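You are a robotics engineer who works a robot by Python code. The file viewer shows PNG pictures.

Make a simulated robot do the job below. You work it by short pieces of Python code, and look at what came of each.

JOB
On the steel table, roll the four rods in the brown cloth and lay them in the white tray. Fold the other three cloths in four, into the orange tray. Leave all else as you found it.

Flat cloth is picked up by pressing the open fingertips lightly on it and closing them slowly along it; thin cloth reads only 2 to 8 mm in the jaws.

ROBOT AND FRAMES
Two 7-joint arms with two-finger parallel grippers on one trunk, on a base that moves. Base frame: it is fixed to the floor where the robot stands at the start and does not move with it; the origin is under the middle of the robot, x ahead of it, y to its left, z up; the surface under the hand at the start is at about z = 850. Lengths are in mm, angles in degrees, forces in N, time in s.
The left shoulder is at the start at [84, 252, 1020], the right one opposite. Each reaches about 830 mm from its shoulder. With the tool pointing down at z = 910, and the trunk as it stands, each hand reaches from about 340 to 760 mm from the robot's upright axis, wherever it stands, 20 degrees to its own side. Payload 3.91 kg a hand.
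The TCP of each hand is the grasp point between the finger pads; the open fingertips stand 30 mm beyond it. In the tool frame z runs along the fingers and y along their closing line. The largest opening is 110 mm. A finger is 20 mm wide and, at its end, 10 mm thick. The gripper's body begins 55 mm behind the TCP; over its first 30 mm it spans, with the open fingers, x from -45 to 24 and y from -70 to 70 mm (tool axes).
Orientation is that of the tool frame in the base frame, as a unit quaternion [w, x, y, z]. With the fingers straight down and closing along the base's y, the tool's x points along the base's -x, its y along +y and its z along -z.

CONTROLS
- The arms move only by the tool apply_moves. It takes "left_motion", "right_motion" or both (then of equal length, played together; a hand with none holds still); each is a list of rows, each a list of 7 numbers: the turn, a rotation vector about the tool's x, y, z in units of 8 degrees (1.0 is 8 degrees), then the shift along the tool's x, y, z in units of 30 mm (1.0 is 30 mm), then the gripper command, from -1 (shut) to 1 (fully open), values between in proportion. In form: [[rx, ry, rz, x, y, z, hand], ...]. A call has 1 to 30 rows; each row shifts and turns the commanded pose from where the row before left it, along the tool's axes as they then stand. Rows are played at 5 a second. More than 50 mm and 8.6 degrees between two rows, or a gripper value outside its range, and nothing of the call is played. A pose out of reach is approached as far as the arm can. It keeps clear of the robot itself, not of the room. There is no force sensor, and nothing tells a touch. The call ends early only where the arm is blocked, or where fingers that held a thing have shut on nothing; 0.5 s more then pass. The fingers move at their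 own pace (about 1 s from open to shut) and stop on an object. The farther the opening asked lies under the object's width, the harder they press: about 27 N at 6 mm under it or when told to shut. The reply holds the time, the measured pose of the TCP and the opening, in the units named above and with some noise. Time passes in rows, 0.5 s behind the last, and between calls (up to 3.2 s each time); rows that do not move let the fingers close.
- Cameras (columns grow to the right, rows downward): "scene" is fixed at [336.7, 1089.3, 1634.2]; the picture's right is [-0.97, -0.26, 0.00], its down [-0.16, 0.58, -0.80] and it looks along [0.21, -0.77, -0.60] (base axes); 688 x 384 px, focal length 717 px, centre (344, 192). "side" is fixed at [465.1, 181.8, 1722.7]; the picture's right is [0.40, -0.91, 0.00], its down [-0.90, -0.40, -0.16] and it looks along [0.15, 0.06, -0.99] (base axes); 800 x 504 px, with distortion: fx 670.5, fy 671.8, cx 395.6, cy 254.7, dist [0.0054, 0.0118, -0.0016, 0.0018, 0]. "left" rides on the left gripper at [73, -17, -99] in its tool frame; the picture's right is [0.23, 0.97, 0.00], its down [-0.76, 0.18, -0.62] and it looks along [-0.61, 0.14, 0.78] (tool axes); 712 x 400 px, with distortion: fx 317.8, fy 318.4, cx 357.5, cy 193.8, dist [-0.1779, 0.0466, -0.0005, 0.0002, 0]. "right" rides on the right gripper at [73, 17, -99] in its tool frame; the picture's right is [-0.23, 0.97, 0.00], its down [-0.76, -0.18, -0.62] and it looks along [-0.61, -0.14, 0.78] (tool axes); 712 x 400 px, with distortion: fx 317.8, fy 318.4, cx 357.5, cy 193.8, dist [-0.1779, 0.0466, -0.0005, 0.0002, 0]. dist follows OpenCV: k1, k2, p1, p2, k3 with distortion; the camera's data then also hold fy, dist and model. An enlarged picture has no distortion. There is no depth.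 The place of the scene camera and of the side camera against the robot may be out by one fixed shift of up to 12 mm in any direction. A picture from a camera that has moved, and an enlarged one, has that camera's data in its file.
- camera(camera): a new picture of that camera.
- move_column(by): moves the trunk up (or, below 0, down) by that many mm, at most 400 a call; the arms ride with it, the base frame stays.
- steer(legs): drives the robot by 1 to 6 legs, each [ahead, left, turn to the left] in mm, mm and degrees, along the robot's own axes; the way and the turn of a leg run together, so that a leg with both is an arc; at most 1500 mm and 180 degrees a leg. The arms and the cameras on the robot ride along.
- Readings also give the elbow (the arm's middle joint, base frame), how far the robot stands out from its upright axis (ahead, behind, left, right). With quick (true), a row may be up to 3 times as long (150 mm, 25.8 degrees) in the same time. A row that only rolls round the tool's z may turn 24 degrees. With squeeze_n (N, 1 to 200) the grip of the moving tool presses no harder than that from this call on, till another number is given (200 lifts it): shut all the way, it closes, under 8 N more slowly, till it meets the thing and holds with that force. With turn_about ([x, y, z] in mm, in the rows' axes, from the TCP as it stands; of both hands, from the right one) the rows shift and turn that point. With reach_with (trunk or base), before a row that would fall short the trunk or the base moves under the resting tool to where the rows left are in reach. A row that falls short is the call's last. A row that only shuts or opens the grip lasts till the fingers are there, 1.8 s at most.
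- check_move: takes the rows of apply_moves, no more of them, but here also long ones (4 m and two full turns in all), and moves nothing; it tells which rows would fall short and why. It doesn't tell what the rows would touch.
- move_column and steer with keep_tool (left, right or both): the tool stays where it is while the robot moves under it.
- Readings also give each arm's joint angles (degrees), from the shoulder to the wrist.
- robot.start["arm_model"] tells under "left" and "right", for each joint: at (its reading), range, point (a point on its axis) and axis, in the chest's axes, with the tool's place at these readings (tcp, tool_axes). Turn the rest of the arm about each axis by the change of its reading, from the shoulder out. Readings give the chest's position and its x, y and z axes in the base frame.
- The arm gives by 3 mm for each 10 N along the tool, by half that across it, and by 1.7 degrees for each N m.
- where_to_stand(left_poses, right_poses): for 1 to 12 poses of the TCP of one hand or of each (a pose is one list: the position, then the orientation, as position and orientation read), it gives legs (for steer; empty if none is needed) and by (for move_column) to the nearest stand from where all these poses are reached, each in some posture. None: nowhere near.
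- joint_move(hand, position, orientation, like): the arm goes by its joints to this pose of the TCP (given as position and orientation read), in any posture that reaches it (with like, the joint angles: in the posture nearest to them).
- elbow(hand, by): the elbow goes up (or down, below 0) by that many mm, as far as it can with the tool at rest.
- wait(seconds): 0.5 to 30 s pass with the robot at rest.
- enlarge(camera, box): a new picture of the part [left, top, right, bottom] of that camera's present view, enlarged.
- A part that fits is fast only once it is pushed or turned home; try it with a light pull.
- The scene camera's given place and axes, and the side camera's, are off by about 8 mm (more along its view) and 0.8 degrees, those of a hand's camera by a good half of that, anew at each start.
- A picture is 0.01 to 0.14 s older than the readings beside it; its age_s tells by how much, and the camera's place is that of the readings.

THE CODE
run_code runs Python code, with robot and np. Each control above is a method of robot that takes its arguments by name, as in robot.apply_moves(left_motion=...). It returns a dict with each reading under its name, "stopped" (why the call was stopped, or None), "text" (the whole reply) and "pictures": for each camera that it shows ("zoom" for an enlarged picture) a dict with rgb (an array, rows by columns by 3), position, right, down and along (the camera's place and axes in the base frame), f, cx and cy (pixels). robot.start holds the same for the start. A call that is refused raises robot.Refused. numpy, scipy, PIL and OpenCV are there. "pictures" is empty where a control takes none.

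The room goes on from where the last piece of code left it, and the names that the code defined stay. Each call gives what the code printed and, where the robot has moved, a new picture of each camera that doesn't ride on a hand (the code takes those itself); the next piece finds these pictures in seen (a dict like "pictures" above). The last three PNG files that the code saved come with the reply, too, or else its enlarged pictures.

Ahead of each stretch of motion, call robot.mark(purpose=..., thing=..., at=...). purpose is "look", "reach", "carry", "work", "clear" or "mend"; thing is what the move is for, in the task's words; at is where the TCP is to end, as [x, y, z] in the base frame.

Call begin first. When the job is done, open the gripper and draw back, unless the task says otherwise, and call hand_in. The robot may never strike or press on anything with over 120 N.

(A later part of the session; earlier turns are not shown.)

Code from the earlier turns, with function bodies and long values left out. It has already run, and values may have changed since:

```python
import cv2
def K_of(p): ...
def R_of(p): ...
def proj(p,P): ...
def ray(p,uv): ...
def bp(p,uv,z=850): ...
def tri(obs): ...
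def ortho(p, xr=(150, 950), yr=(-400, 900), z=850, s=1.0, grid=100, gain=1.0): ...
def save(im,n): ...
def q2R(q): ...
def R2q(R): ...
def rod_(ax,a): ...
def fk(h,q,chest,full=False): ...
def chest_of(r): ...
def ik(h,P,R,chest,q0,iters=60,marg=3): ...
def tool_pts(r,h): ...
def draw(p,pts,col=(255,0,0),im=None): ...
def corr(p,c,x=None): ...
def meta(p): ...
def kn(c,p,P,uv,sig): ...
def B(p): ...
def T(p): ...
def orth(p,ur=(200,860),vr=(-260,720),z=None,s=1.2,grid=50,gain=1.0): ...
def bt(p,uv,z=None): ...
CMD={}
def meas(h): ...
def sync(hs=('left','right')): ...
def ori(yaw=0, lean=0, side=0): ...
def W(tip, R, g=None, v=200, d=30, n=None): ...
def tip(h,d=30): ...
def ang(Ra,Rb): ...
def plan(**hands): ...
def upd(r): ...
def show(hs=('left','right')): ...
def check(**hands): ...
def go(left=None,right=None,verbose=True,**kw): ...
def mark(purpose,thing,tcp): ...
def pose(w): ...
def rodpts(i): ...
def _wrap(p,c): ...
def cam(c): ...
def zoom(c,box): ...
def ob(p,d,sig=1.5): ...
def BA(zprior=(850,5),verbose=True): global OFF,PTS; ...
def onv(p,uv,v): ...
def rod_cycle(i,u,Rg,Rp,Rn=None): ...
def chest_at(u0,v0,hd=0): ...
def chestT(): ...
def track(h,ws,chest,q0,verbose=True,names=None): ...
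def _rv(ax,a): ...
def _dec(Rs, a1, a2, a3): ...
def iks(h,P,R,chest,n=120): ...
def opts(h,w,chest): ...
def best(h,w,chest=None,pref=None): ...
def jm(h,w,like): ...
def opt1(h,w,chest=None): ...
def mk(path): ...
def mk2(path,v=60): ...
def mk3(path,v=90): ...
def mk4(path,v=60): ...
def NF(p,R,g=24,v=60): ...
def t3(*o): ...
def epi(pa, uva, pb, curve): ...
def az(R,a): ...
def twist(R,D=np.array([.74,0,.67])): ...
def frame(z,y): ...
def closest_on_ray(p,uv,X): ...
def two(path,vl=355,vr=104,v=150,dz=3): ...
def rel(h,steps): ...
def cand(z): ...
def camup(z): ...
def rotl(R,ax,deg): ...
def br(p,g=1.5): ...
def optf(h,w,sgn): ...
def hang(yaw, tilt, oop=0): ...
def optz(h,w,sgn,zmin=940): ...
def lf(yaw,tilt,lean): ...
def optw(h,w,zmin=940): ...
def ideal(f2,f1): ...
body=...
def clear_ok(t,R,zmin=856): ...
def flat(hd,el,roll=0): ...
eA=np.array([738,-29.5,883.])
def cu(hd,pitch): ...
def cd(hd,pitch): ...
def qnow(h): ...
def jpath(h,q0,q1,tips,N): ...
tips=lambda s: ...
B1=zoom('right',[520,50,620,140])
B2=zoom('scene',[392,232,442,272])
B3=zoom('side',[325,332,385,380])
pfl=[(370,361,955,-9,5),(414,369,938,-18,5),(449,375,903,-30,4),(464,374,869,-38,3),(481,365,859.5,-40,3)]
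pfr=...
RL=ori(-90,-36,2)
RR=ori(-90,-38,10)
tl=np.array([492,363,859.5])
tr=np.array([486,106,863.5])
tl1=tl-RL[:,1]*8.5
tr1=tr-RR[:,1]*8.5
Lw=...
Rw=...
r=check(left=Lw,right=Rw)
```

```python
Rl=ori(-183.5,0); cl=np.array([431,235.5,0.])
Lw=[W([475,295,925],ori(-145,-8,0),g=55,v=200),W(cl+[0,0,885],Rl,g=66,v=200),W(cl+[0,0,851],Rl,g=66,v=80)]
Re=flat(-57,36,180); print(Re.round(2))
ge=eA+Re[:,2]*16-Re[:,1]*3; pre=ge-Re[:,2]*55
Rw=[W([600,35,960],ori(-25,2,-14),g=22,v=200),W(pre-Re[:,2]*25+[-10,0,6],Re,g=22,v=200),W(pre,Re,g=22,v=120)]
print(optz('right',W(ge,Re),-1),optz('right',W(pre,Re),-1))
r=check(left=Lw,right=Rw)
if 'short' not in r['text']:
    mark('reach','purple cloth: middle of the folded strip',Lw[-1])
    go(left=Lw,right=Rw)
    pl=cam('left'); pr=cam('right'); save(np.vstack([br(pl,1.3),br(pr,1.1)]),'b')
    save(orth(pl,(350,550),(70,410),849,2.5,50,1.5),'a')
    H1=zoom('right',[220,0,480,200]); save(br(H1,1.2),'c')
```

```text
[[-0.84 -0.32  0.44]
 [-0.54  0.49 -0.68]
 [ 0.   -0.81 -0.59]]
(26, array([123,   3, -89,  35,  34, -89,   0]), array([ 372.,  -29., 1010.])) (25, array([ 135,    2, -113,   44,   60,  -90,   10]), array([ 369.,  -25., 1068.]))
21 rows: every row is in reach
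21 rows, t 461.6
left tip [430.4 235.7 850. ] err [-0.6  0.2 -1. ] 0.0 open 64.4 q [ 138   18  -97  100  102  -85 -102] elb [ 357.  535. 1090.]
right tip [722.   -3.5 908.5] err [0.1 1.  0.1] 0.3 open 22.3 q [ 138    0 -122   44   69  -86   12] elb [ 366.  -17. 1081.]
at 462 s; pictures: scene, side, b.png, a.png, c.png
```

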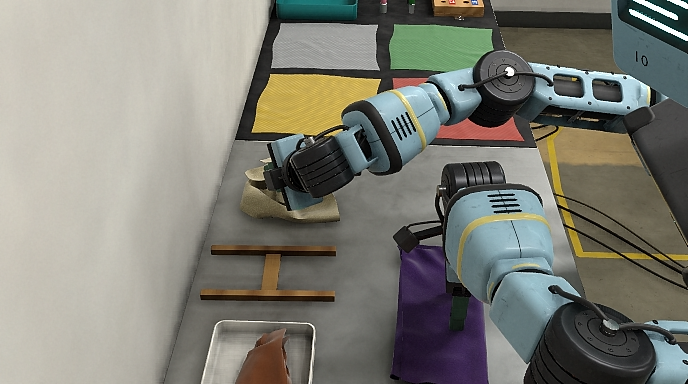

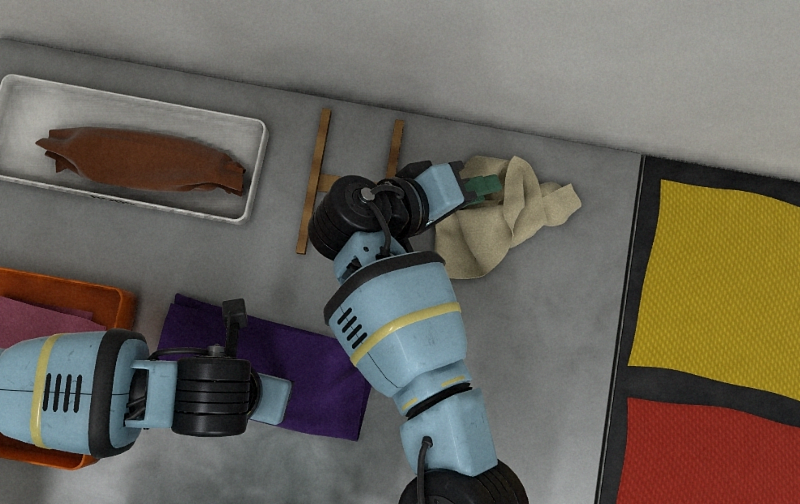

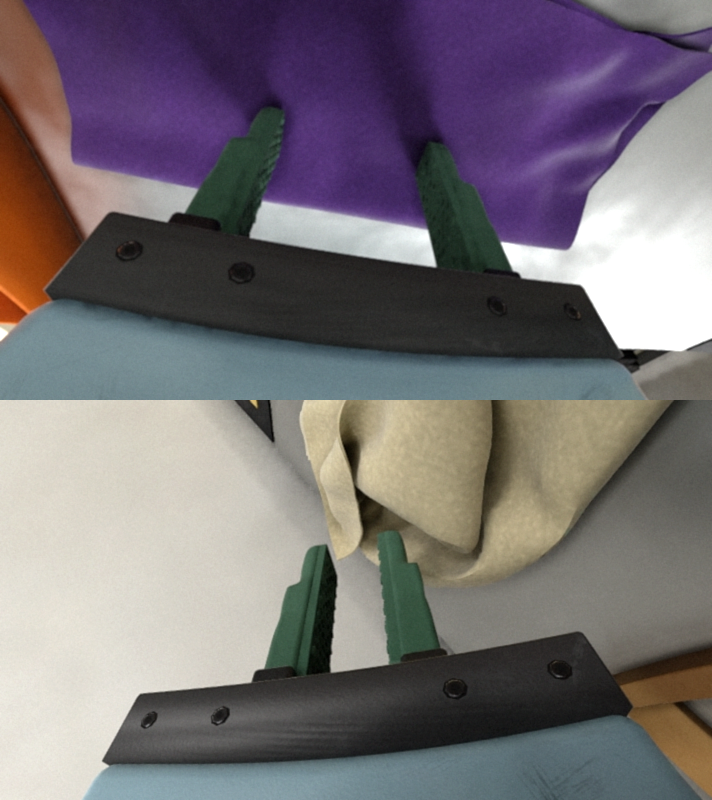

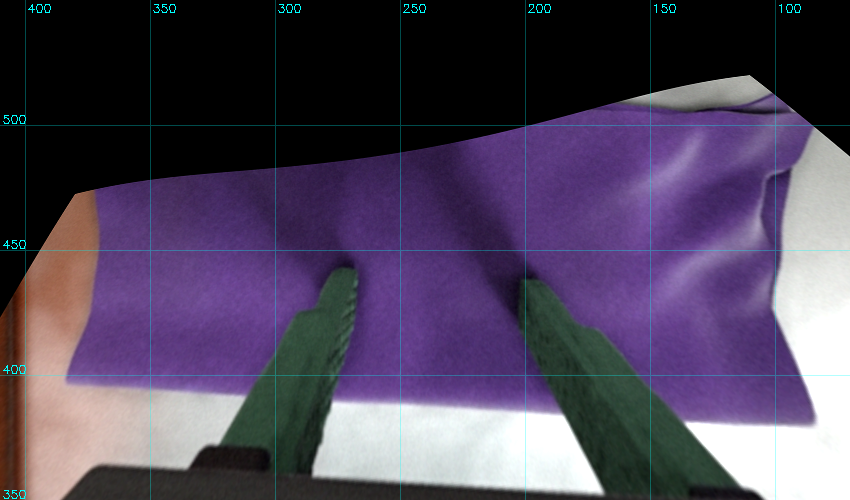

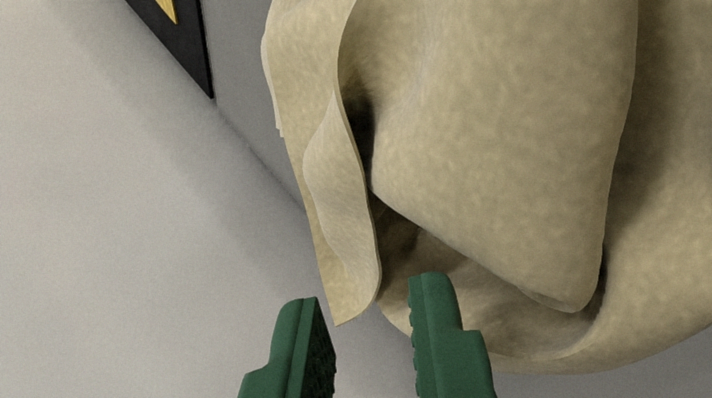

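```python
tp=cl+[0,0.5,845.3]
mark('reach','purple cloth: middle of the folded strip',W(tp,Rl))
go(left=[W(tp,Rl,g=66,v=30)])
e=(meas('left')[0]-CMD['left'][0])[2]; print(e)
if 1.0<e<3.5:
    go(left=[W(tp,Rl,g=0,n=12),W(tp,Rl,g=0,n=1)])
pl=cam('left'); save(br(pl,1.4),'a')
z=zoom('scene',[370,230,520,384]); save(br(z,1.5),'b')
ps=cam('side'); save(orth(ps,(340,560),(60,420),846,2.8,50,1.5),'c')
```

```text
1 rows, t 462.1
left tip [430.8 235.4 847.3] err [-0.3 -0.6  2. ] 0.2 open 64.4 q [ 137   18  -97  100  101  -85 -102] elb [ 357.  535. 1088.]
2.0
13 rows, t 467.3
left tip [431.3 235.5 847.3] err [ 0.1 -0.3  2. ] 0.5 open 3.8 q [ 137   18  -96  101  101  -85 -102] elb [ 357.  536. 1086.]
at 467 s; pictures: scene, side, a.png, b.png, c.png
```

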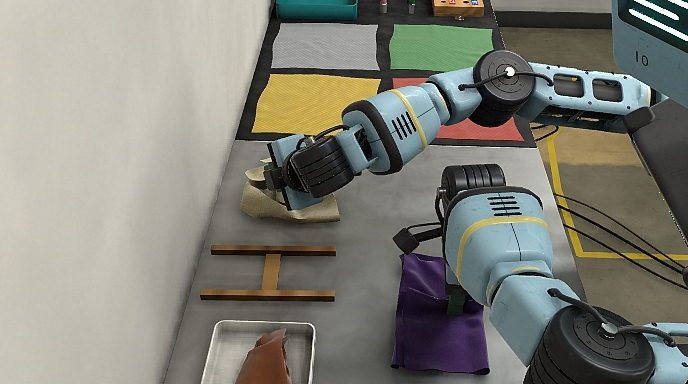

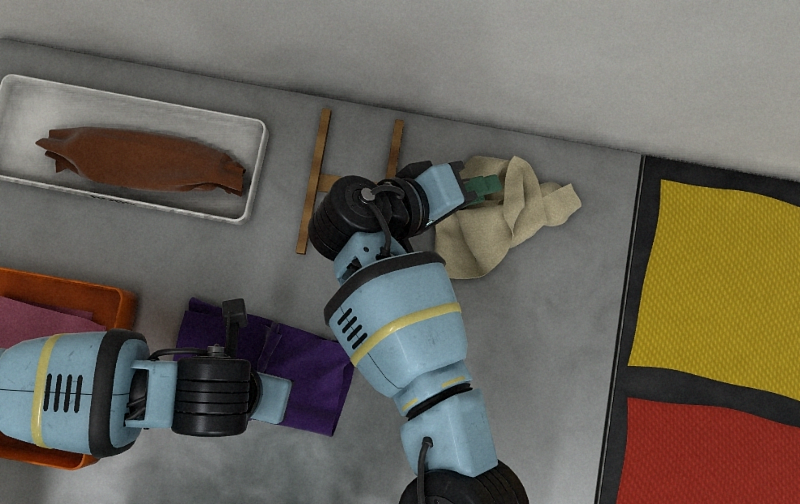

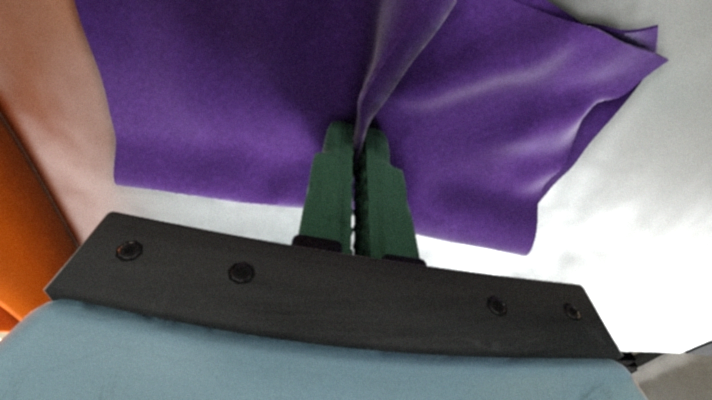

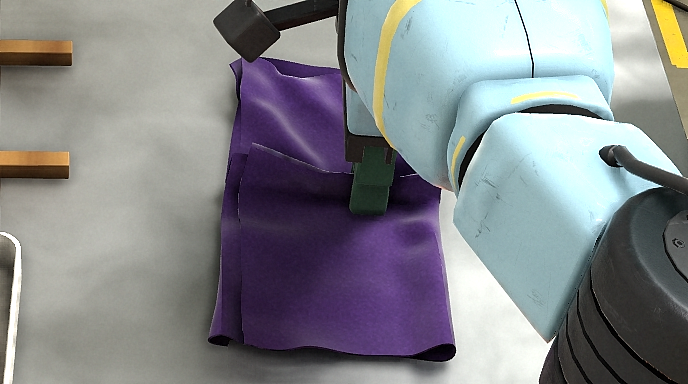

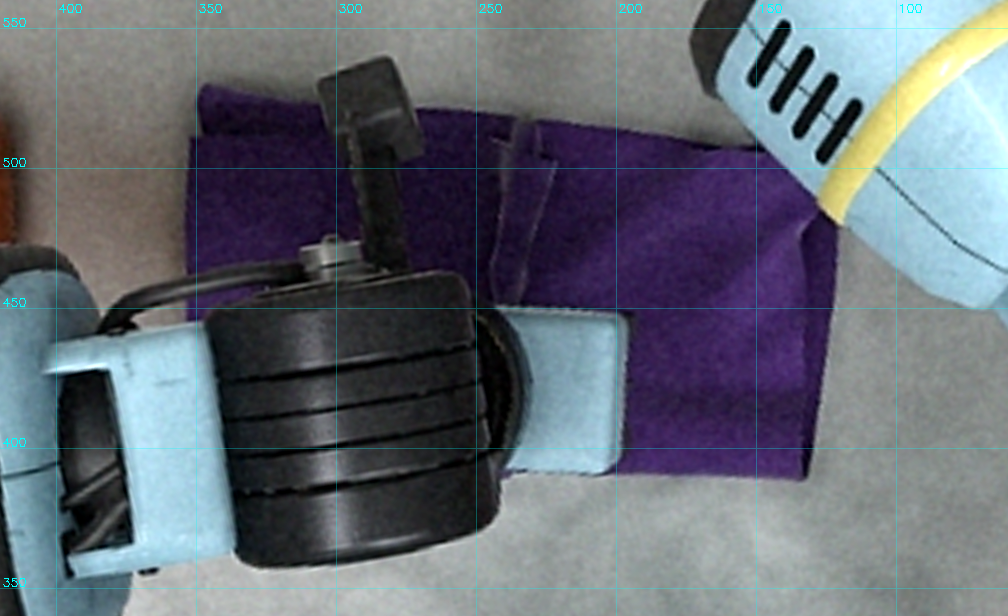

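```python
mark('work','purple cloth: second fold',W([400,320,990],Rl))
go(left=[W([430,237,888],Rl,g=0,v=70)])
pl=cam('left'); save(br(pl,1.4),'a')
z=zoom('scene',[370,230,520,384]); save(br(z,1.5),'b')
ps=cam('side'); save(orth(ps,(340,560),(60,420),846,2.8,50,1.5),'c')
```

```text
4 rows, t 468.4
left tip [429.7 236.5 887.4] err [-0.4 -0.3 -0.6] 0.5 open 3.8 q [ 140   18  -94  100  105  -88 -102] elb [ 352.  537. 1108.]
at 469 s; pictures: scene, side, a.png, b.png, c.png
```

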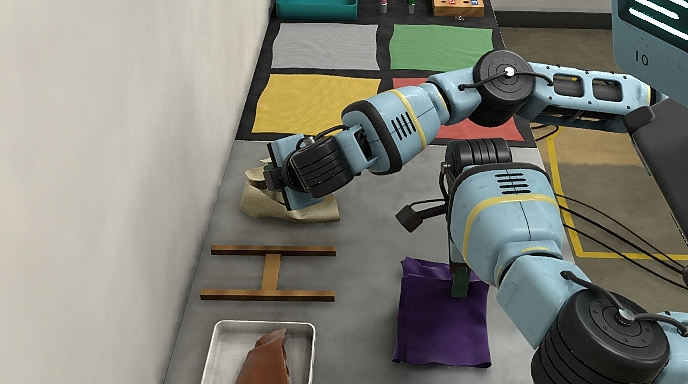

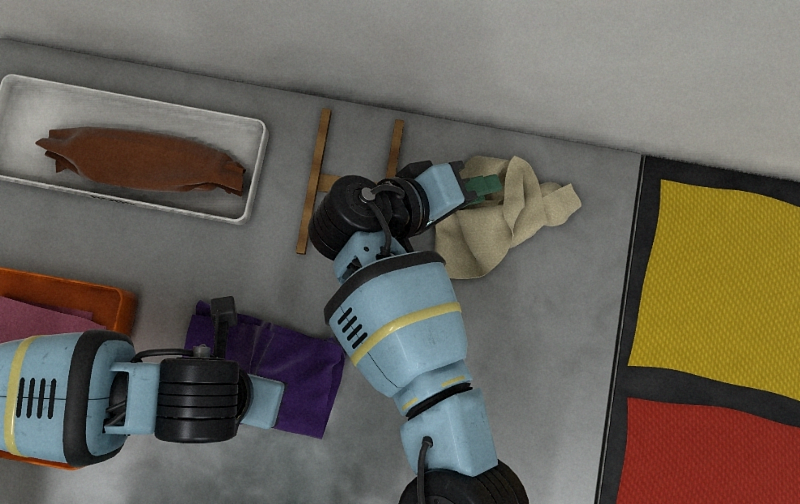

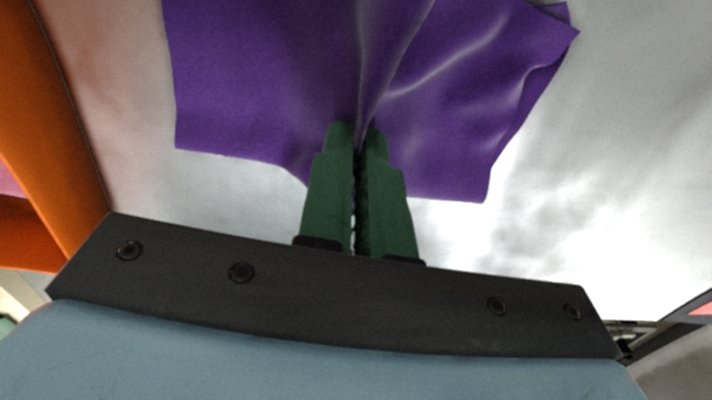

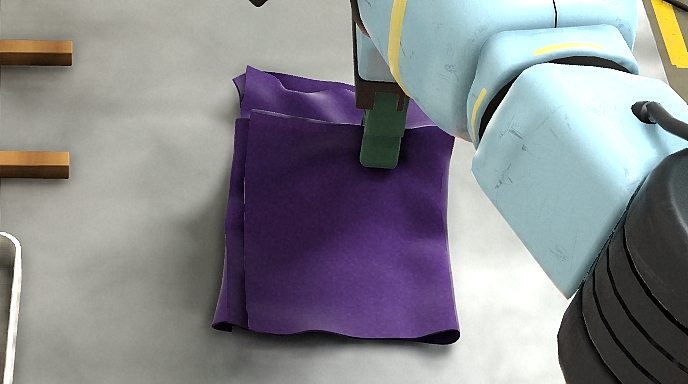

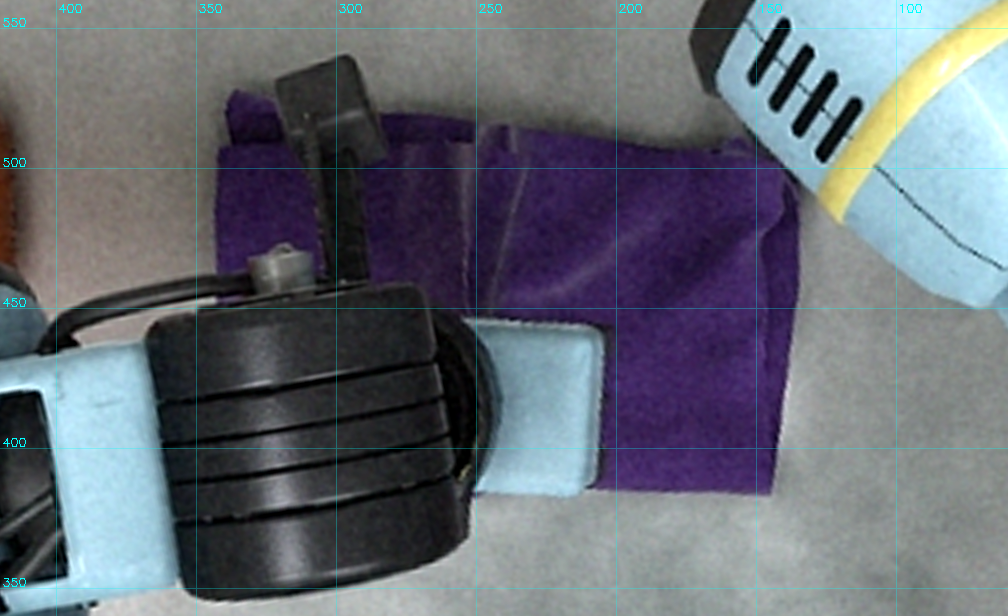

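```python
Lw=[W([424,241,950],ori(-182,-3),g=0,v=100),W([410,270,980],ori(-181,-5),g=0,v=100),W([392,322,984],ori(-180,-5),g=0,v=100)]
Lw2=[W([389,420,982],ori(-180,-5,0),g=0,v=120),W([389,485,960],ori(-180,-4,-6),v=100),W([389,530,922],ori(-180,-2,-15),v=90),W([389,555,890],ori(-180,0,-22),v=70),W([389,565,874],ori(-180,0,-25),v=60)]
r=check(left=Lw+Lw2)
if 'short' not in r['text']:
    go(left=Lw)
    pl=cam('left'); save(br(pl,1.3),'a')
    z=zoom('scene',[400,220,580,384]); save(br(z,1.5),'b')
    ps=cam('side'); save(orth(ps,(260,560),(200,660),897,2.2,50,1.3),'c')
```

```text
29 rows: every row is in reach
10 rows, t 471.0
left tip [391.2 321.6 983. ] err [-0.8 -0.5 -1. ] 0.2 open 3.8 q [ 148   31  -87  105  118 -100 -103] elb [ 313.  608. 1142.]
at 473 s; pictures: scene, side, a.png, b.png, c.png
```

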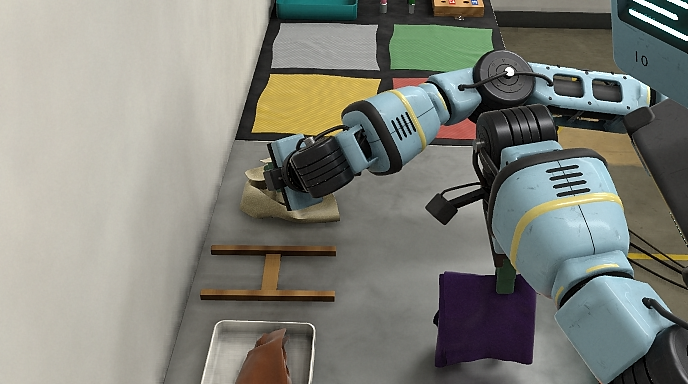

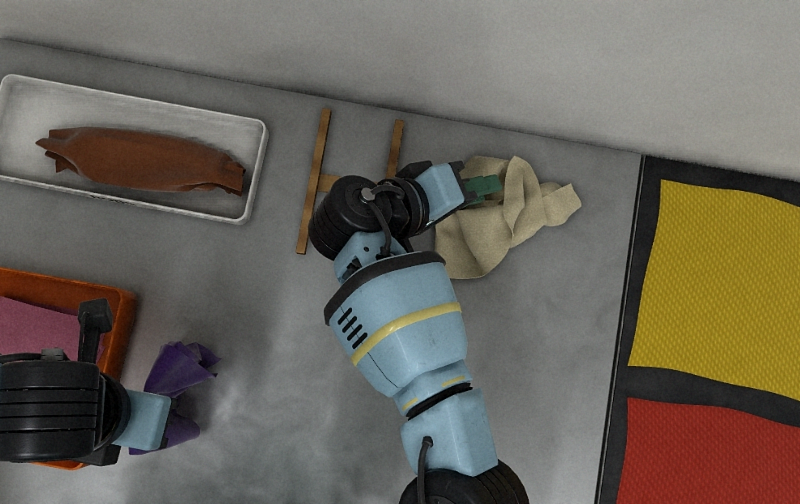

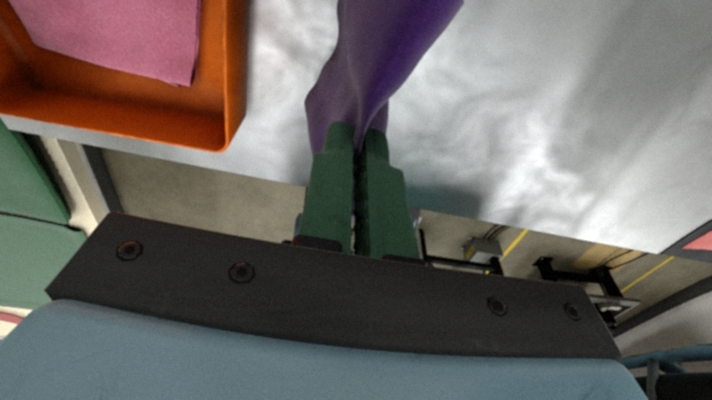

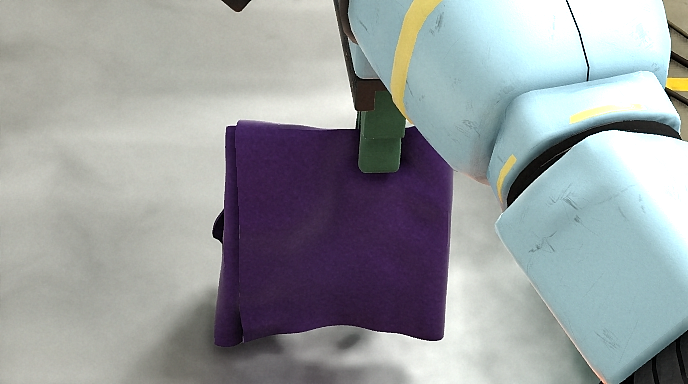

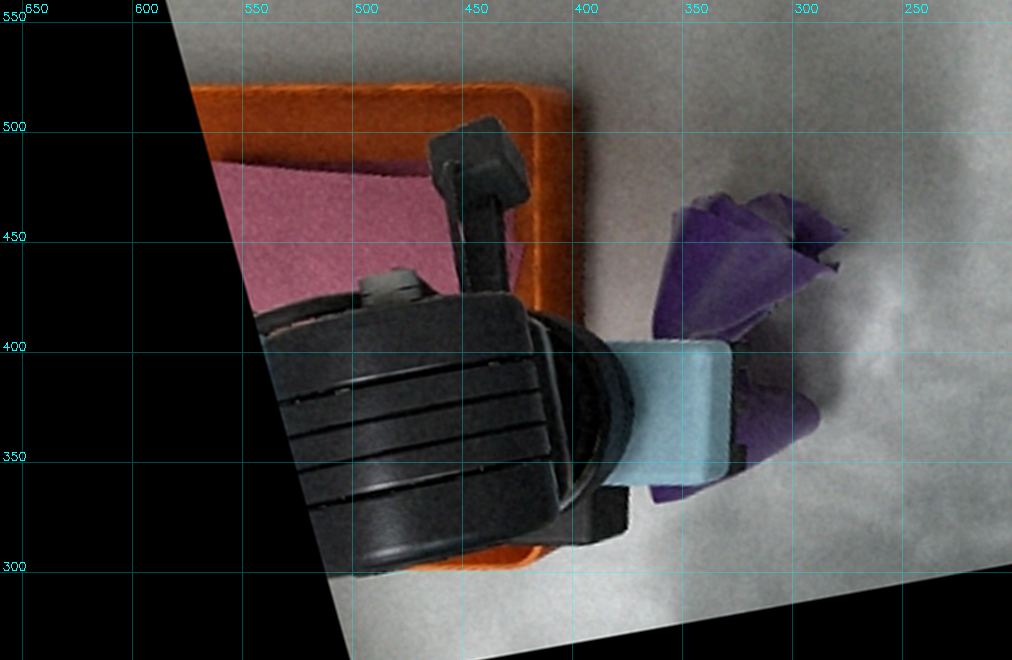

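```python
Lw2=[W([392,420,990],ori(-180,-5,0),g=0,v=120),W([392,488,964],ori(-180,-4,-6),v=100),W([392,536,924],ori(-180,-2,-15),v=90),W([392,562,891],ori(-180,0,-22),v=70),W([392,573,873],ori(-180,0,-27),v=60)]
r=check(left=Lw2)
if 'short' not in r['text']:
    mark('carry','folded purple cloth into the orange tray',Lw2[-1])
    go(left=Lw2)
    pl=cam('left'); save(br(pl,1.2),'a')
    ps=cam('side'); save(orth(ps,(260,560),(300,660),860,2.2,50,1.3),'c')
    save(orth(pl,(280,540),(380,660),862,2.5,50,1.3),'b')
```

```text
19 rows: every row is in reach
19 rows, t 477.4
left tip [391.1 572.4 871.6] err [-1.  -0.6 -1.4] 0.3 open 3.5 q [ 129   83  -86  111  117  -84 -151] elb [ 108.  790. 1027.]
at 477 s; pictures: scene, side, a.png, c.png, b.png
```

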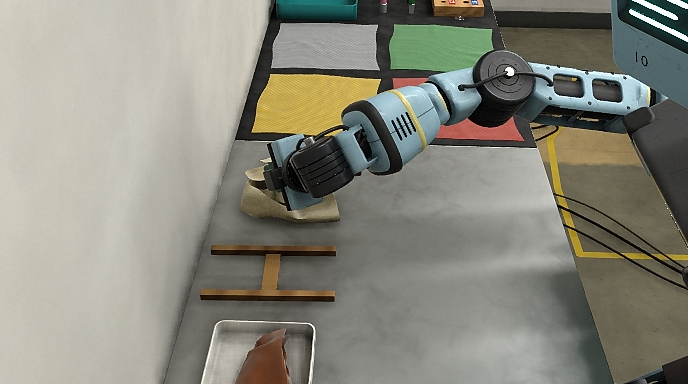

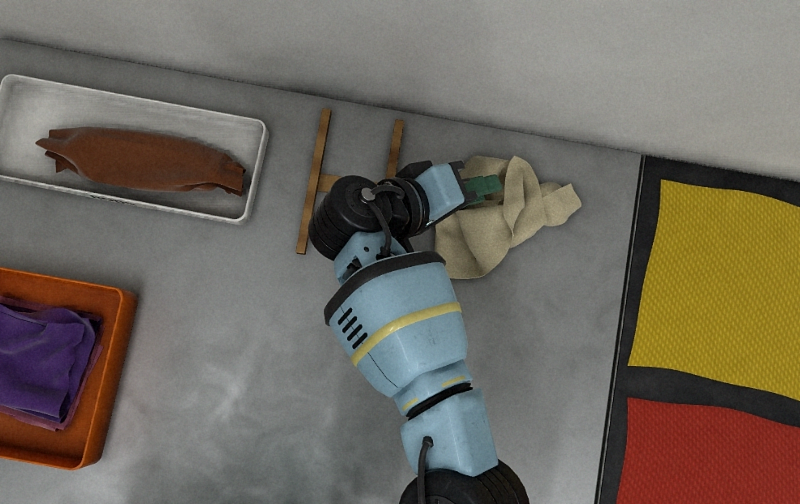

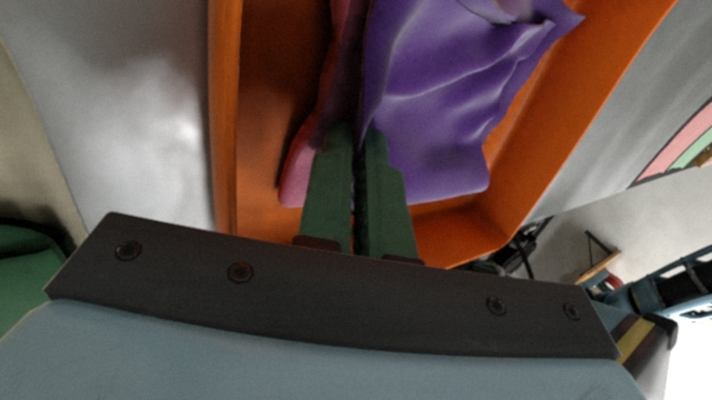

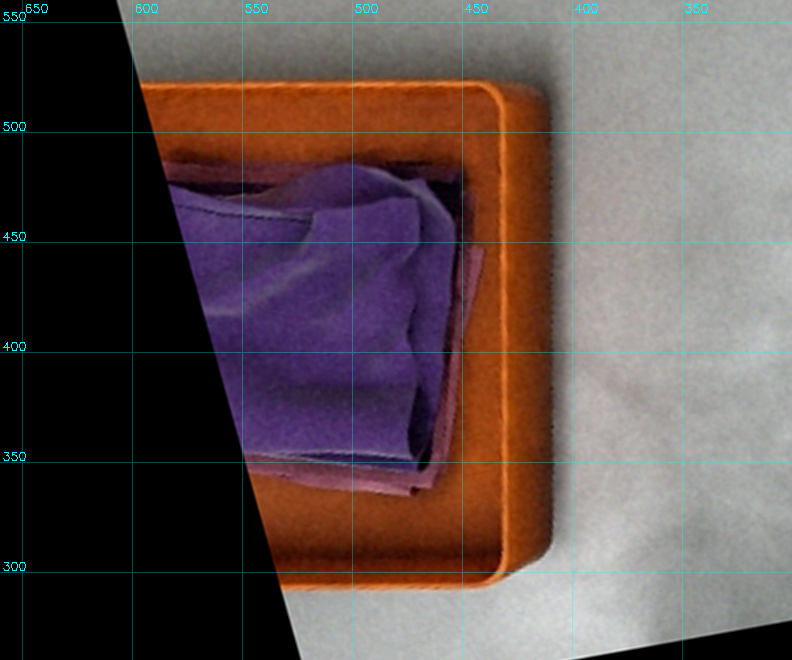

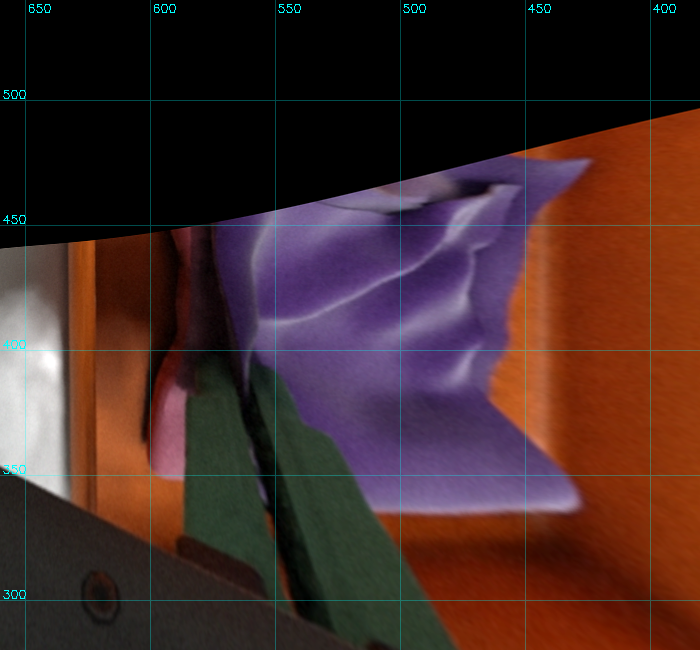

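```python
show()
ps=cam('side'); pc=cam('scene'); pl=cam('left')
save(br(ps,1.2),'a'); save(br(pc,1.2),'b'); save(br(pl,1.3),'c')
```

```text
left tip [391.1 572.4 871.6] err [-1.  -0.6 -1.4] 0.3 open 3.5 q [ 129   83  -86  111  117  -84 -151] elb [ 108.  790. 1027.]
right tip [722.   -3.6 908.3] err [ 0.1  0.9 -0.1] 0.3 open 22.3 q [ 138    0 -122   44   69  -86   12] elb [ 366.  -16. 1081.]
at 477 s; pictures: a.png, b.png, c.png
```

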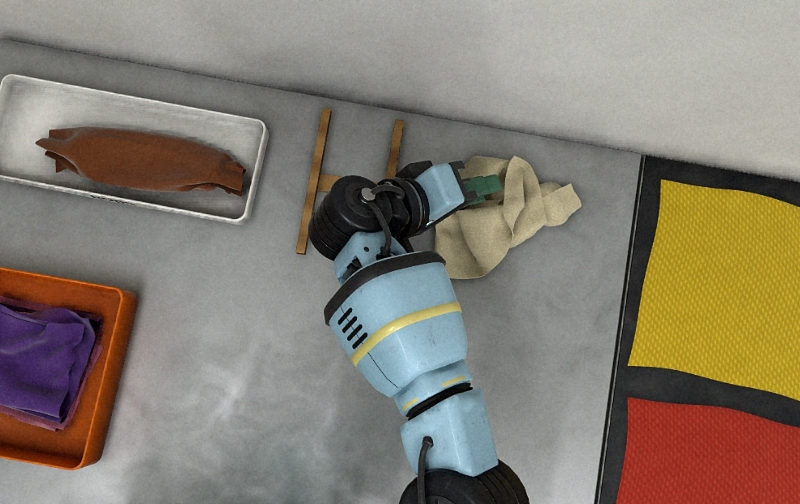

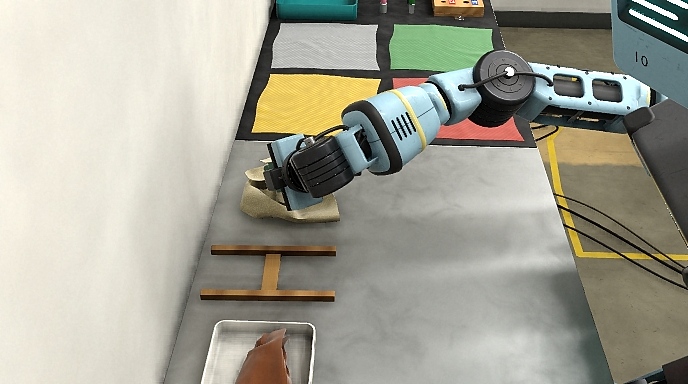

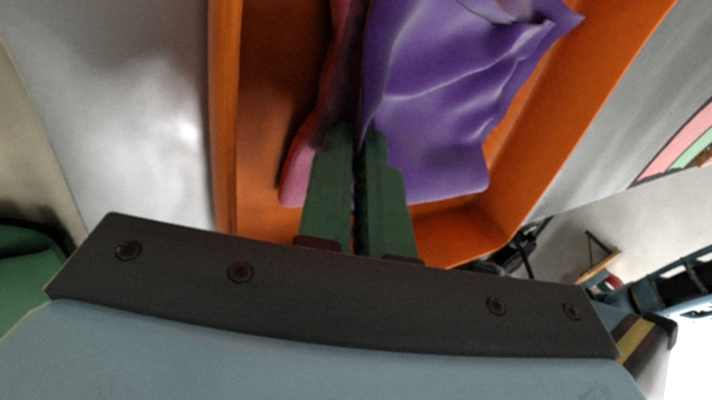

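```python
R=CMD['left'][1]; t0=CMD['left'][0]+30*R[:,2]
print(R.round(2),t0)
t1=t0+7*R[:,1]
w=[W(t1,R,19,v=60,n=3),W(t1-42*R[:,2],R,19,v=100),W((400,560,1040),ori(-150,0,-10),30,v=220)]
r=check(left=w)
mark('clear','purple cloth',w[-1])
if 'short' not in r['text']: go(left=w)
ps=cam('side'); pl=cam('left')
save(br(pl,1.3),'c'); save(br(zoom('side',[0,250,200,490]),1.3),'a')
```

```text
[[ 1.    0.    0.  ]
 [ 0.   -0.89 -0.45]
 [-0.    0.45 -0.89]] [392. 573. 873.]
11 rows: every row is in reach
11 rows, t 480.1
left tip [ 398.7  559.9 1039.7] err [-1.3 -0.2 -0.2] 0.3 open 29.6 q [ 151   65  -81  102  117 -112 -104] elb [ 184.  753. 1097.]
at 480 s; pictures: scene, side, c.png, a.png
```

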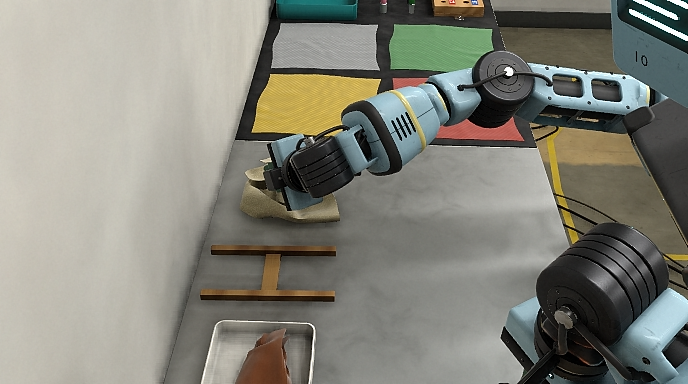

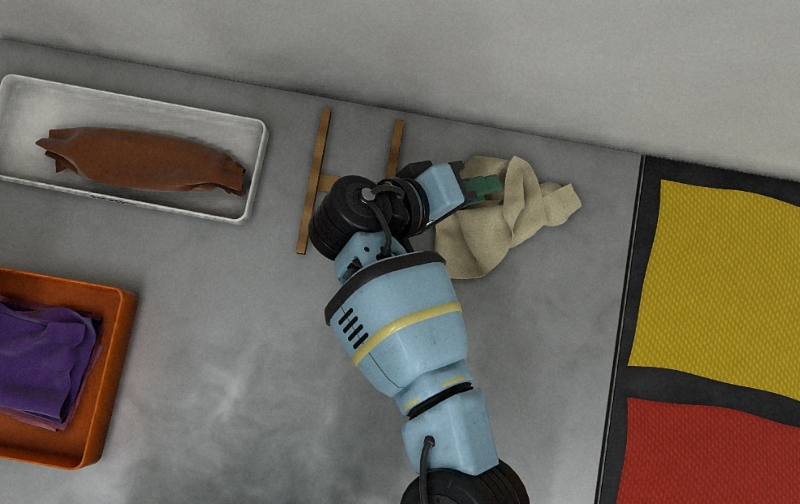

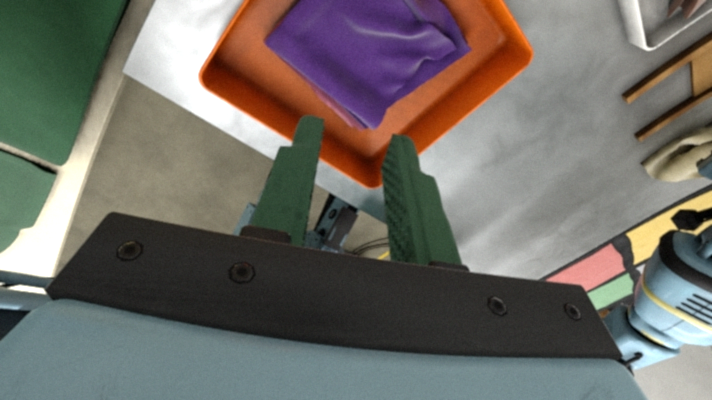

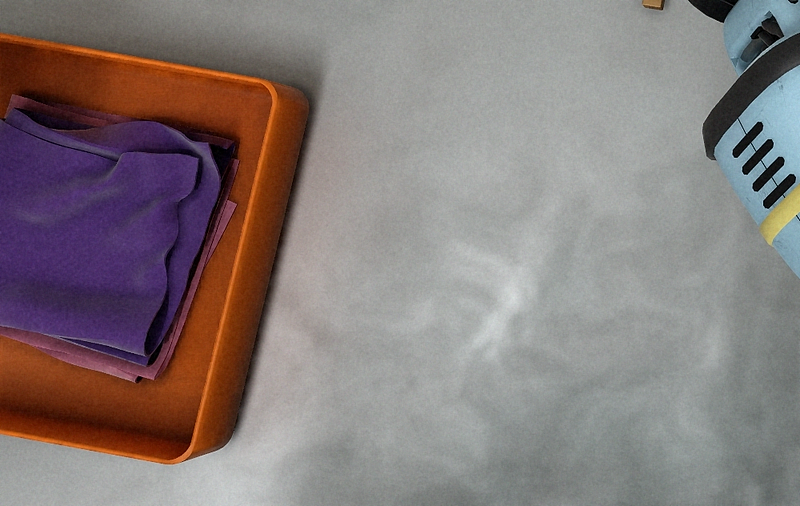

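```python
save(br(zoom('left',[230,0,520,160]),1.5),'a')
pr=cam('right'); save(br(pr,1.4),'b')
save(br(zoom('side',[410,130,610,300]),1.3),'c')
```

```text
at 480 s; pictures: a.png, b.png, c.png
```

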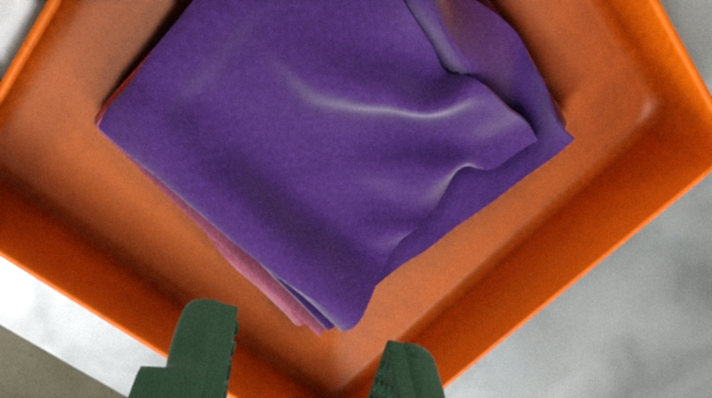

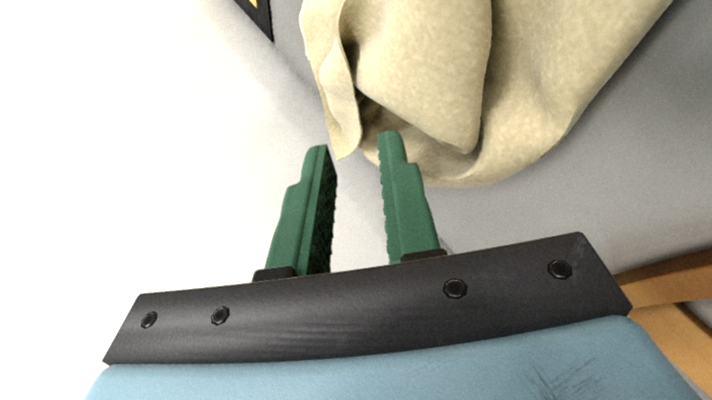

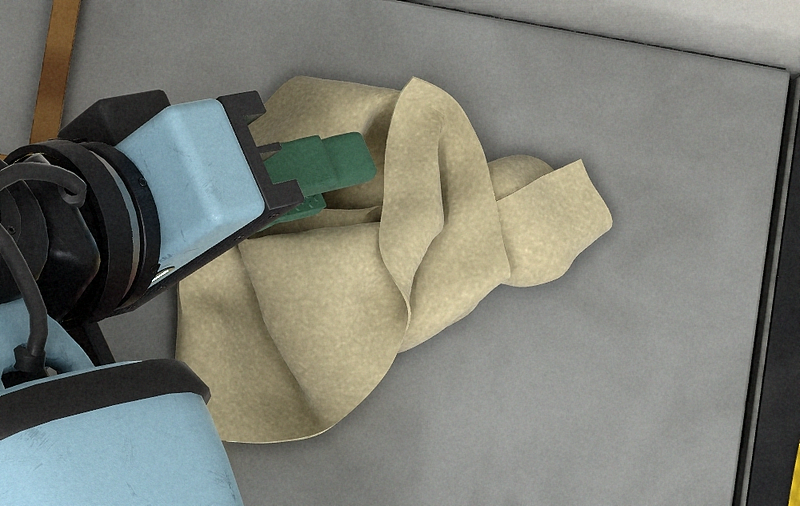

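```python
print(Re.round(2), eA, ge, CMD['right'][0]+30*CMD['right'][1][:,2])
pz=zoom('right',[240,0,520,210])
im=br(pz,1.1)
t0=tip('right'); R=CMD['right'][1]
def PJ(p,pts): return proj(p,[B(np.array(x,float)) for x in pts])
for s in np.linspace(0,1,6):
    c=t0+(ge-t0)*s
    for sy,col in((-11,(255,0,0)),(11,(0,0,255))):
        uv=PJ(pz,[c+sy*R[:,1]+10*R[:,0],c+sy*R[:,1]-10*R[:,0]])
        cv2.line(im,tuple(np.int32(uv[0])),tuple(np.int32(uv[1])),col,1)
for x in [eA,(778,-34,892)]:
    cv2.circle(im,tuple(np.int32(PJ(pz,[x])[0])),3,(0,255,0),-1)
save(im,'a')
print(ge-t0, R.T@(ge-t0))
```

```text
[[-0.84 -0.32  0.44]
 [-0.54  0.49 -0.68]
 [ 0.   -0.81 -0.59]] [738.  -29.5 883. ] [746.01 -41.83 876.02] [721.78  -4.52 908.35]
[ 23.99 -38.39 -32.23] [ 0.79 -0.53 55.56]
at 480 s; pictures: a.png
```

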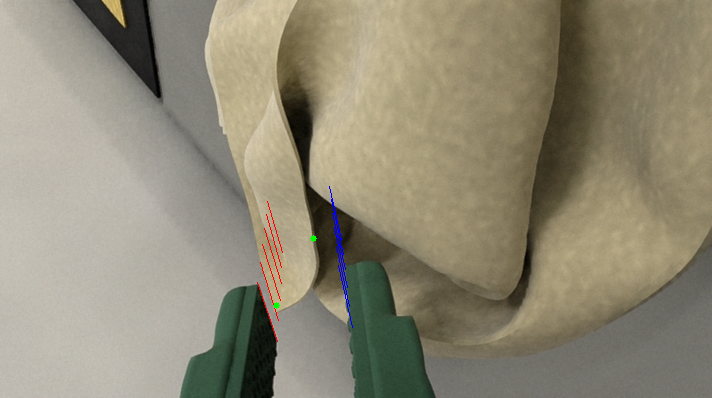

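```python
pzs=zoom('side',[460,145,560,245]); save(br(pzs,1.3),'b')
pz2=zoom('right',[280,0,430,180]); save(br(pz2,1.05),'a')
print(pzs['rgb'].shape,pz2['rgb'].shape)
```

```text
(506, 800, 3) (398, 712, 3)
at 480 s; pictures: b.png, a.png
```

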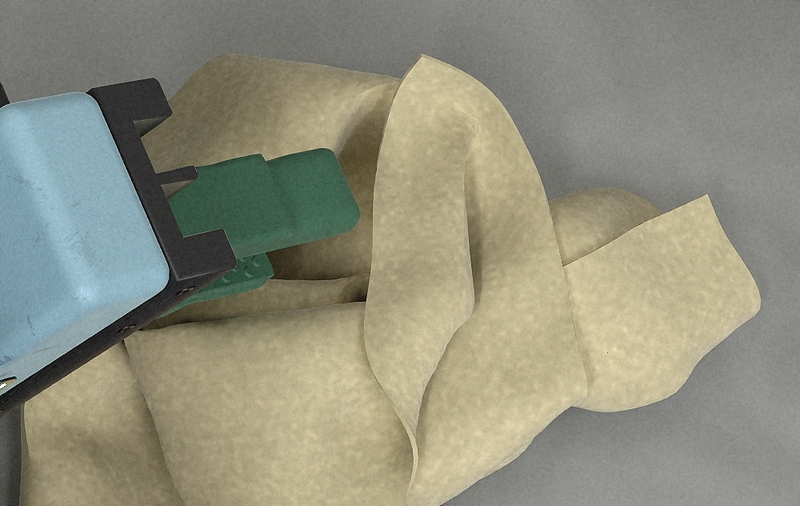

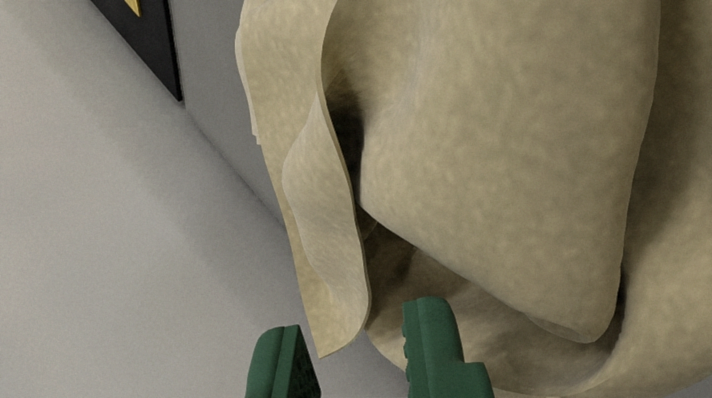

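```python
Rm=meas('right')[1]; tm=tip('right')
def tf(X): return (Rm.T@(np.array(X)-tm)).round(1)
A_=t3((pz2,(319,357)),(pzs,(421,54))); print('A',tf(A_))
edge_s=[(400,85),(385,130),(375,190),(372,250),(365,310),(368,360),(395,415),(413,455)]
for uv in [(350,343),(368,310),(368,280),(360,240),(350,190),(338,140),(322,90)]:
    X=epi(pz2,uv,pzs,edge_s); print('   edge',uv,tf(X))
ridge_s=[(468,125),(465,180),(469,240),(473,300),(455,335),(425,385),(416,440)]
for uv in [(310,260),(295,225),(283,185),(290,150),(305,120)]:
    X=epi(pz2,uv,pzs,ridge_s); print('   ridge',uv,tf(X))
low_s=[(125,342),(200,328),(280,312),(364,300)]
for uv in [(362,207),(400,235),(450,266)]:
    X=epi(pz2,uv,pzs,low_s); print('   lower edge',uv,tf(X))
# finger tips
X=t3((pz2,(290,326)),(pzs,(358,222))); print('upper finger tip cam side',tf(X))
```

```text
[778.4 -33.1 893.7] [0.7 0.7]
A [-31.1 -20.6  53.7]
[772.8 -29.8 884.4] 1.2
   edge (350, 343) [-28.1  -9.7  54.3]
[760.6 -29.6 878.4] 0.0
   edge (368, 310) [-18.   -0.8  52.4]
[743.6 -29.4 881.2] 0.1
   edge (368, 280) [-3.9  2.3 43. ]
[725.  -30.4 886. ] 0.1
   edge (360, 240) [12.3  3.8 32.6]
[706.  -31.4 891. ] 0.0
   edge (350, 190) [28.7  5.2 21.9]
[694.3 -35.3 892.8] 0.1
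   edge (338, 140) [40.7  5.6 18.3]
[685.9 -40.9 893.6] 0.1
   edge (322, 90) [50.8  4.8 17.9]
[753.5 -50.3 886. ] 0.0
   ridge (310, 260) [ -0.7 -15.   58.8]
[737.6 -52.4 890.6] 0.0
   ridge (295, 225) [ 13.7 -14.7  50.5]
[723.4 -54.9 893.1] 0.1
   ridge (283, 185) [ 27.  -13.5  44.4]
[713.1 -55.  891.1] 0.0
   ridge (290, 150) [35.6 -8.6 41.1]
[702.  -51.  889.8] 0.0
   ridge (305, 120) [42.8 -2.2 34.2]
[714.1 -30.7 886.6] 0.7
   lower edge (362, 207) [21.6  6.7 27.7]
[710.3 -17.6 886.4] 0.0
   lower edge (400, 235) [17.7 14.5 17.2]
[704.1  -1.3 886.8] 0.1
   lower edge (450, 266) [14.  24.1  3.1]
[726.7 -21.2 915.1] [1.4 1.4]
upper finger tip cam side [  5.7 -15.8  10.1]
at 480 s; pictures: none, as the robot has not moved
```

```python
for u,v,z in [(520,150,1190),(560,150,1190),(560,200,1200),(600,150,1200)]:
    for hd,pt in [(90,-20),(70,-20),(60,-30),(45,-20)]:
        w=W((u,v,z),cd(hd,pt))
        print((u,v,z),hd,pt,'flip',optz('right',w,-1),'| unfl',optz('right',w,1))
```

```text
(520, 150, 1190) 90 -20 flip (39, array([128,  30, -48,  76, 125, -76, -33]), array([ 335., -191., 1058.])) | unfl (32, array([137,  35, -64,  76, -41,  69, 140]), array([ 316., -212., 1093.]))
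(520, 150, 1190) 70 -20 flip (46, array([123,  34, -41,  95, 101, -69,  -6]), array([ 327., -209., 1035.])) | unfl (15, array([155,  45, -90,  95, -43,  43, 157]), array([ 258., -257., 1150.]))
(520, 150, 1190) 60 -30 flip (38, array([132,  33, -48,  95,  95, -76,   7]), array([ 324., -204., 1078.])) | unfl None
(520, 150, 1190) 45 -20 flip (42, array([128,  35, -46, 110,  73, -71,  30]), array([ 321., -217., 1056.])) | unfl (26, array([ 143,   43,  -67,  110,  -99,   56, -146]), array([ 283., -249., 1114.]))
(560, 150, 1190) 90 -20 flip (35, array([132,  27, -53,  63, 129, -79, -41]), array([ 342., -169., 1078.])) | unfl (35, array([135,  28, -59,  63, -46,  76, 137]), array([ 336., -176., 1090.]))
(560, 150, 1190) 70 -20 flip (45, array([125,  31, -43,  85, 103, -69, -13]), array([ 335., -194., 1044.])) | unfl (19, array([151,  41, -86,  85, -43,  47, 152]), array([ 281., -236., 1142.]))
(560, 150, 1190) 60 -30 flip (39, array([131,  29, -47,  86,  93, -76,   0]), array([ 335., -184., 1076.])) | unfl (5, array([ 165,   37, -101,   86,  -47,   47,  167]), array([ 258., -220., 1198.]))
(560, 150, 1190) 45 -20 flip (44, array([126,  32, -46, 102,  73, -69,  23]), array([ 331., -200., 1049.])) | unfl (20, array([ 148,   42,  -78,  102,  -94,   48, -152]), array([ 281., -242., 1134.]))
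(560, 200, 1200) 90 -20 flip (37, array([132,  19, -49,  61, 122, -78, -38]), array([ 355., -130., 1081.])) | unfl (33, array([137,  23, -61,  61, -47,  73, 138]), array([ 345., -145., 1103.]))
(560, 200, 1200) 70 -20 flip (45, array([125,  22, -41,  83,  95, -70,  -9]), array([ 353., -150., 1047.])) | unfl (15, array([155,  34, -91,  83, -42,  42, 155]), array([ 292., -204., 1166.]))
(560, 200, 1200) 60 -30 flip (37, array([133,  22, -47,  82,  89, -76,   4]), array([ 349., -144., 1087.])) | unfl (3, array([ 119,  -11,    0,   82, -136,  111,  169]), array([ 367.,   20., 1018.]))
(560, 200, 1200) 45 -20 flip (42, array([127,  23, -44,  98,  66, -73,  26]), array([ 352., -151., 1053.])) | unfl (24, array([ 146,   33,  -72,   98, -100,   53, -147]), array([ 310., -200., 1134.]))
(600, 150, 1200) 90 -20 flip (31, array([138,  19, -58,  43, 132, -84, -51]), array([ 348., -127., 1112.])) | unfl (31, array([139,  20, -61,  43, -45,  83, 129]), array([ 346., -129., 1115.]))
(600, 150, 1200) 70 -20 flip (42, array([128,  25, -43,  72, 103, -71, -21]), array([ 346., -165., 1058.])) | unfl (23, array([146,  34, -80,  72, -46,  54, 149]), array([ 308., -204., 1132.]))
(600, 150, 1200) 60 -30 flip (37, array([133,  24, -46,  73,  92, -78,  -7]), array([ 345., -156., 1087.])) | unfl (10, array([160,  32, -97,  73, -46,  53, 161]), array([ 282., -193., 1191.]))
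(600, 150, 1200) 45 -20 flip (44, array([125,  26, -42,  92,  71, -71,  15]), array([ 345., -171., 1046.])) | unfl (11, array([ 146,   37,  -75,   92,  -91,   49, -161]), array([ 299., -220., 1130.]))
at 480 s; pictures: none, as the robot has not moved
```

```python
ge2=ge-2*Re[:,2]-2*Re[:,0]
w=[W(ge2,Re,22,v=70)]
mark('reach','beige cloth',w[-1]); go(right=w)
pz2=zoom('right',[280,0,430,180]); save(br(pz2,1.05),'a')
pzs=zoom('side',[460,145,560,245]); save(br(pzs,1.3),'b')
```

```text
4 rows, t 481.2
right tip [747.6 -38.3 877.6] err [0.7 1.  0.4] 0.3 open 22.0 q [ 132    0 -121   33   66  -80    6] elb [ 370.  -13. 1046.]
at 481 s; pictures: scene, side, a.png, b.png
```

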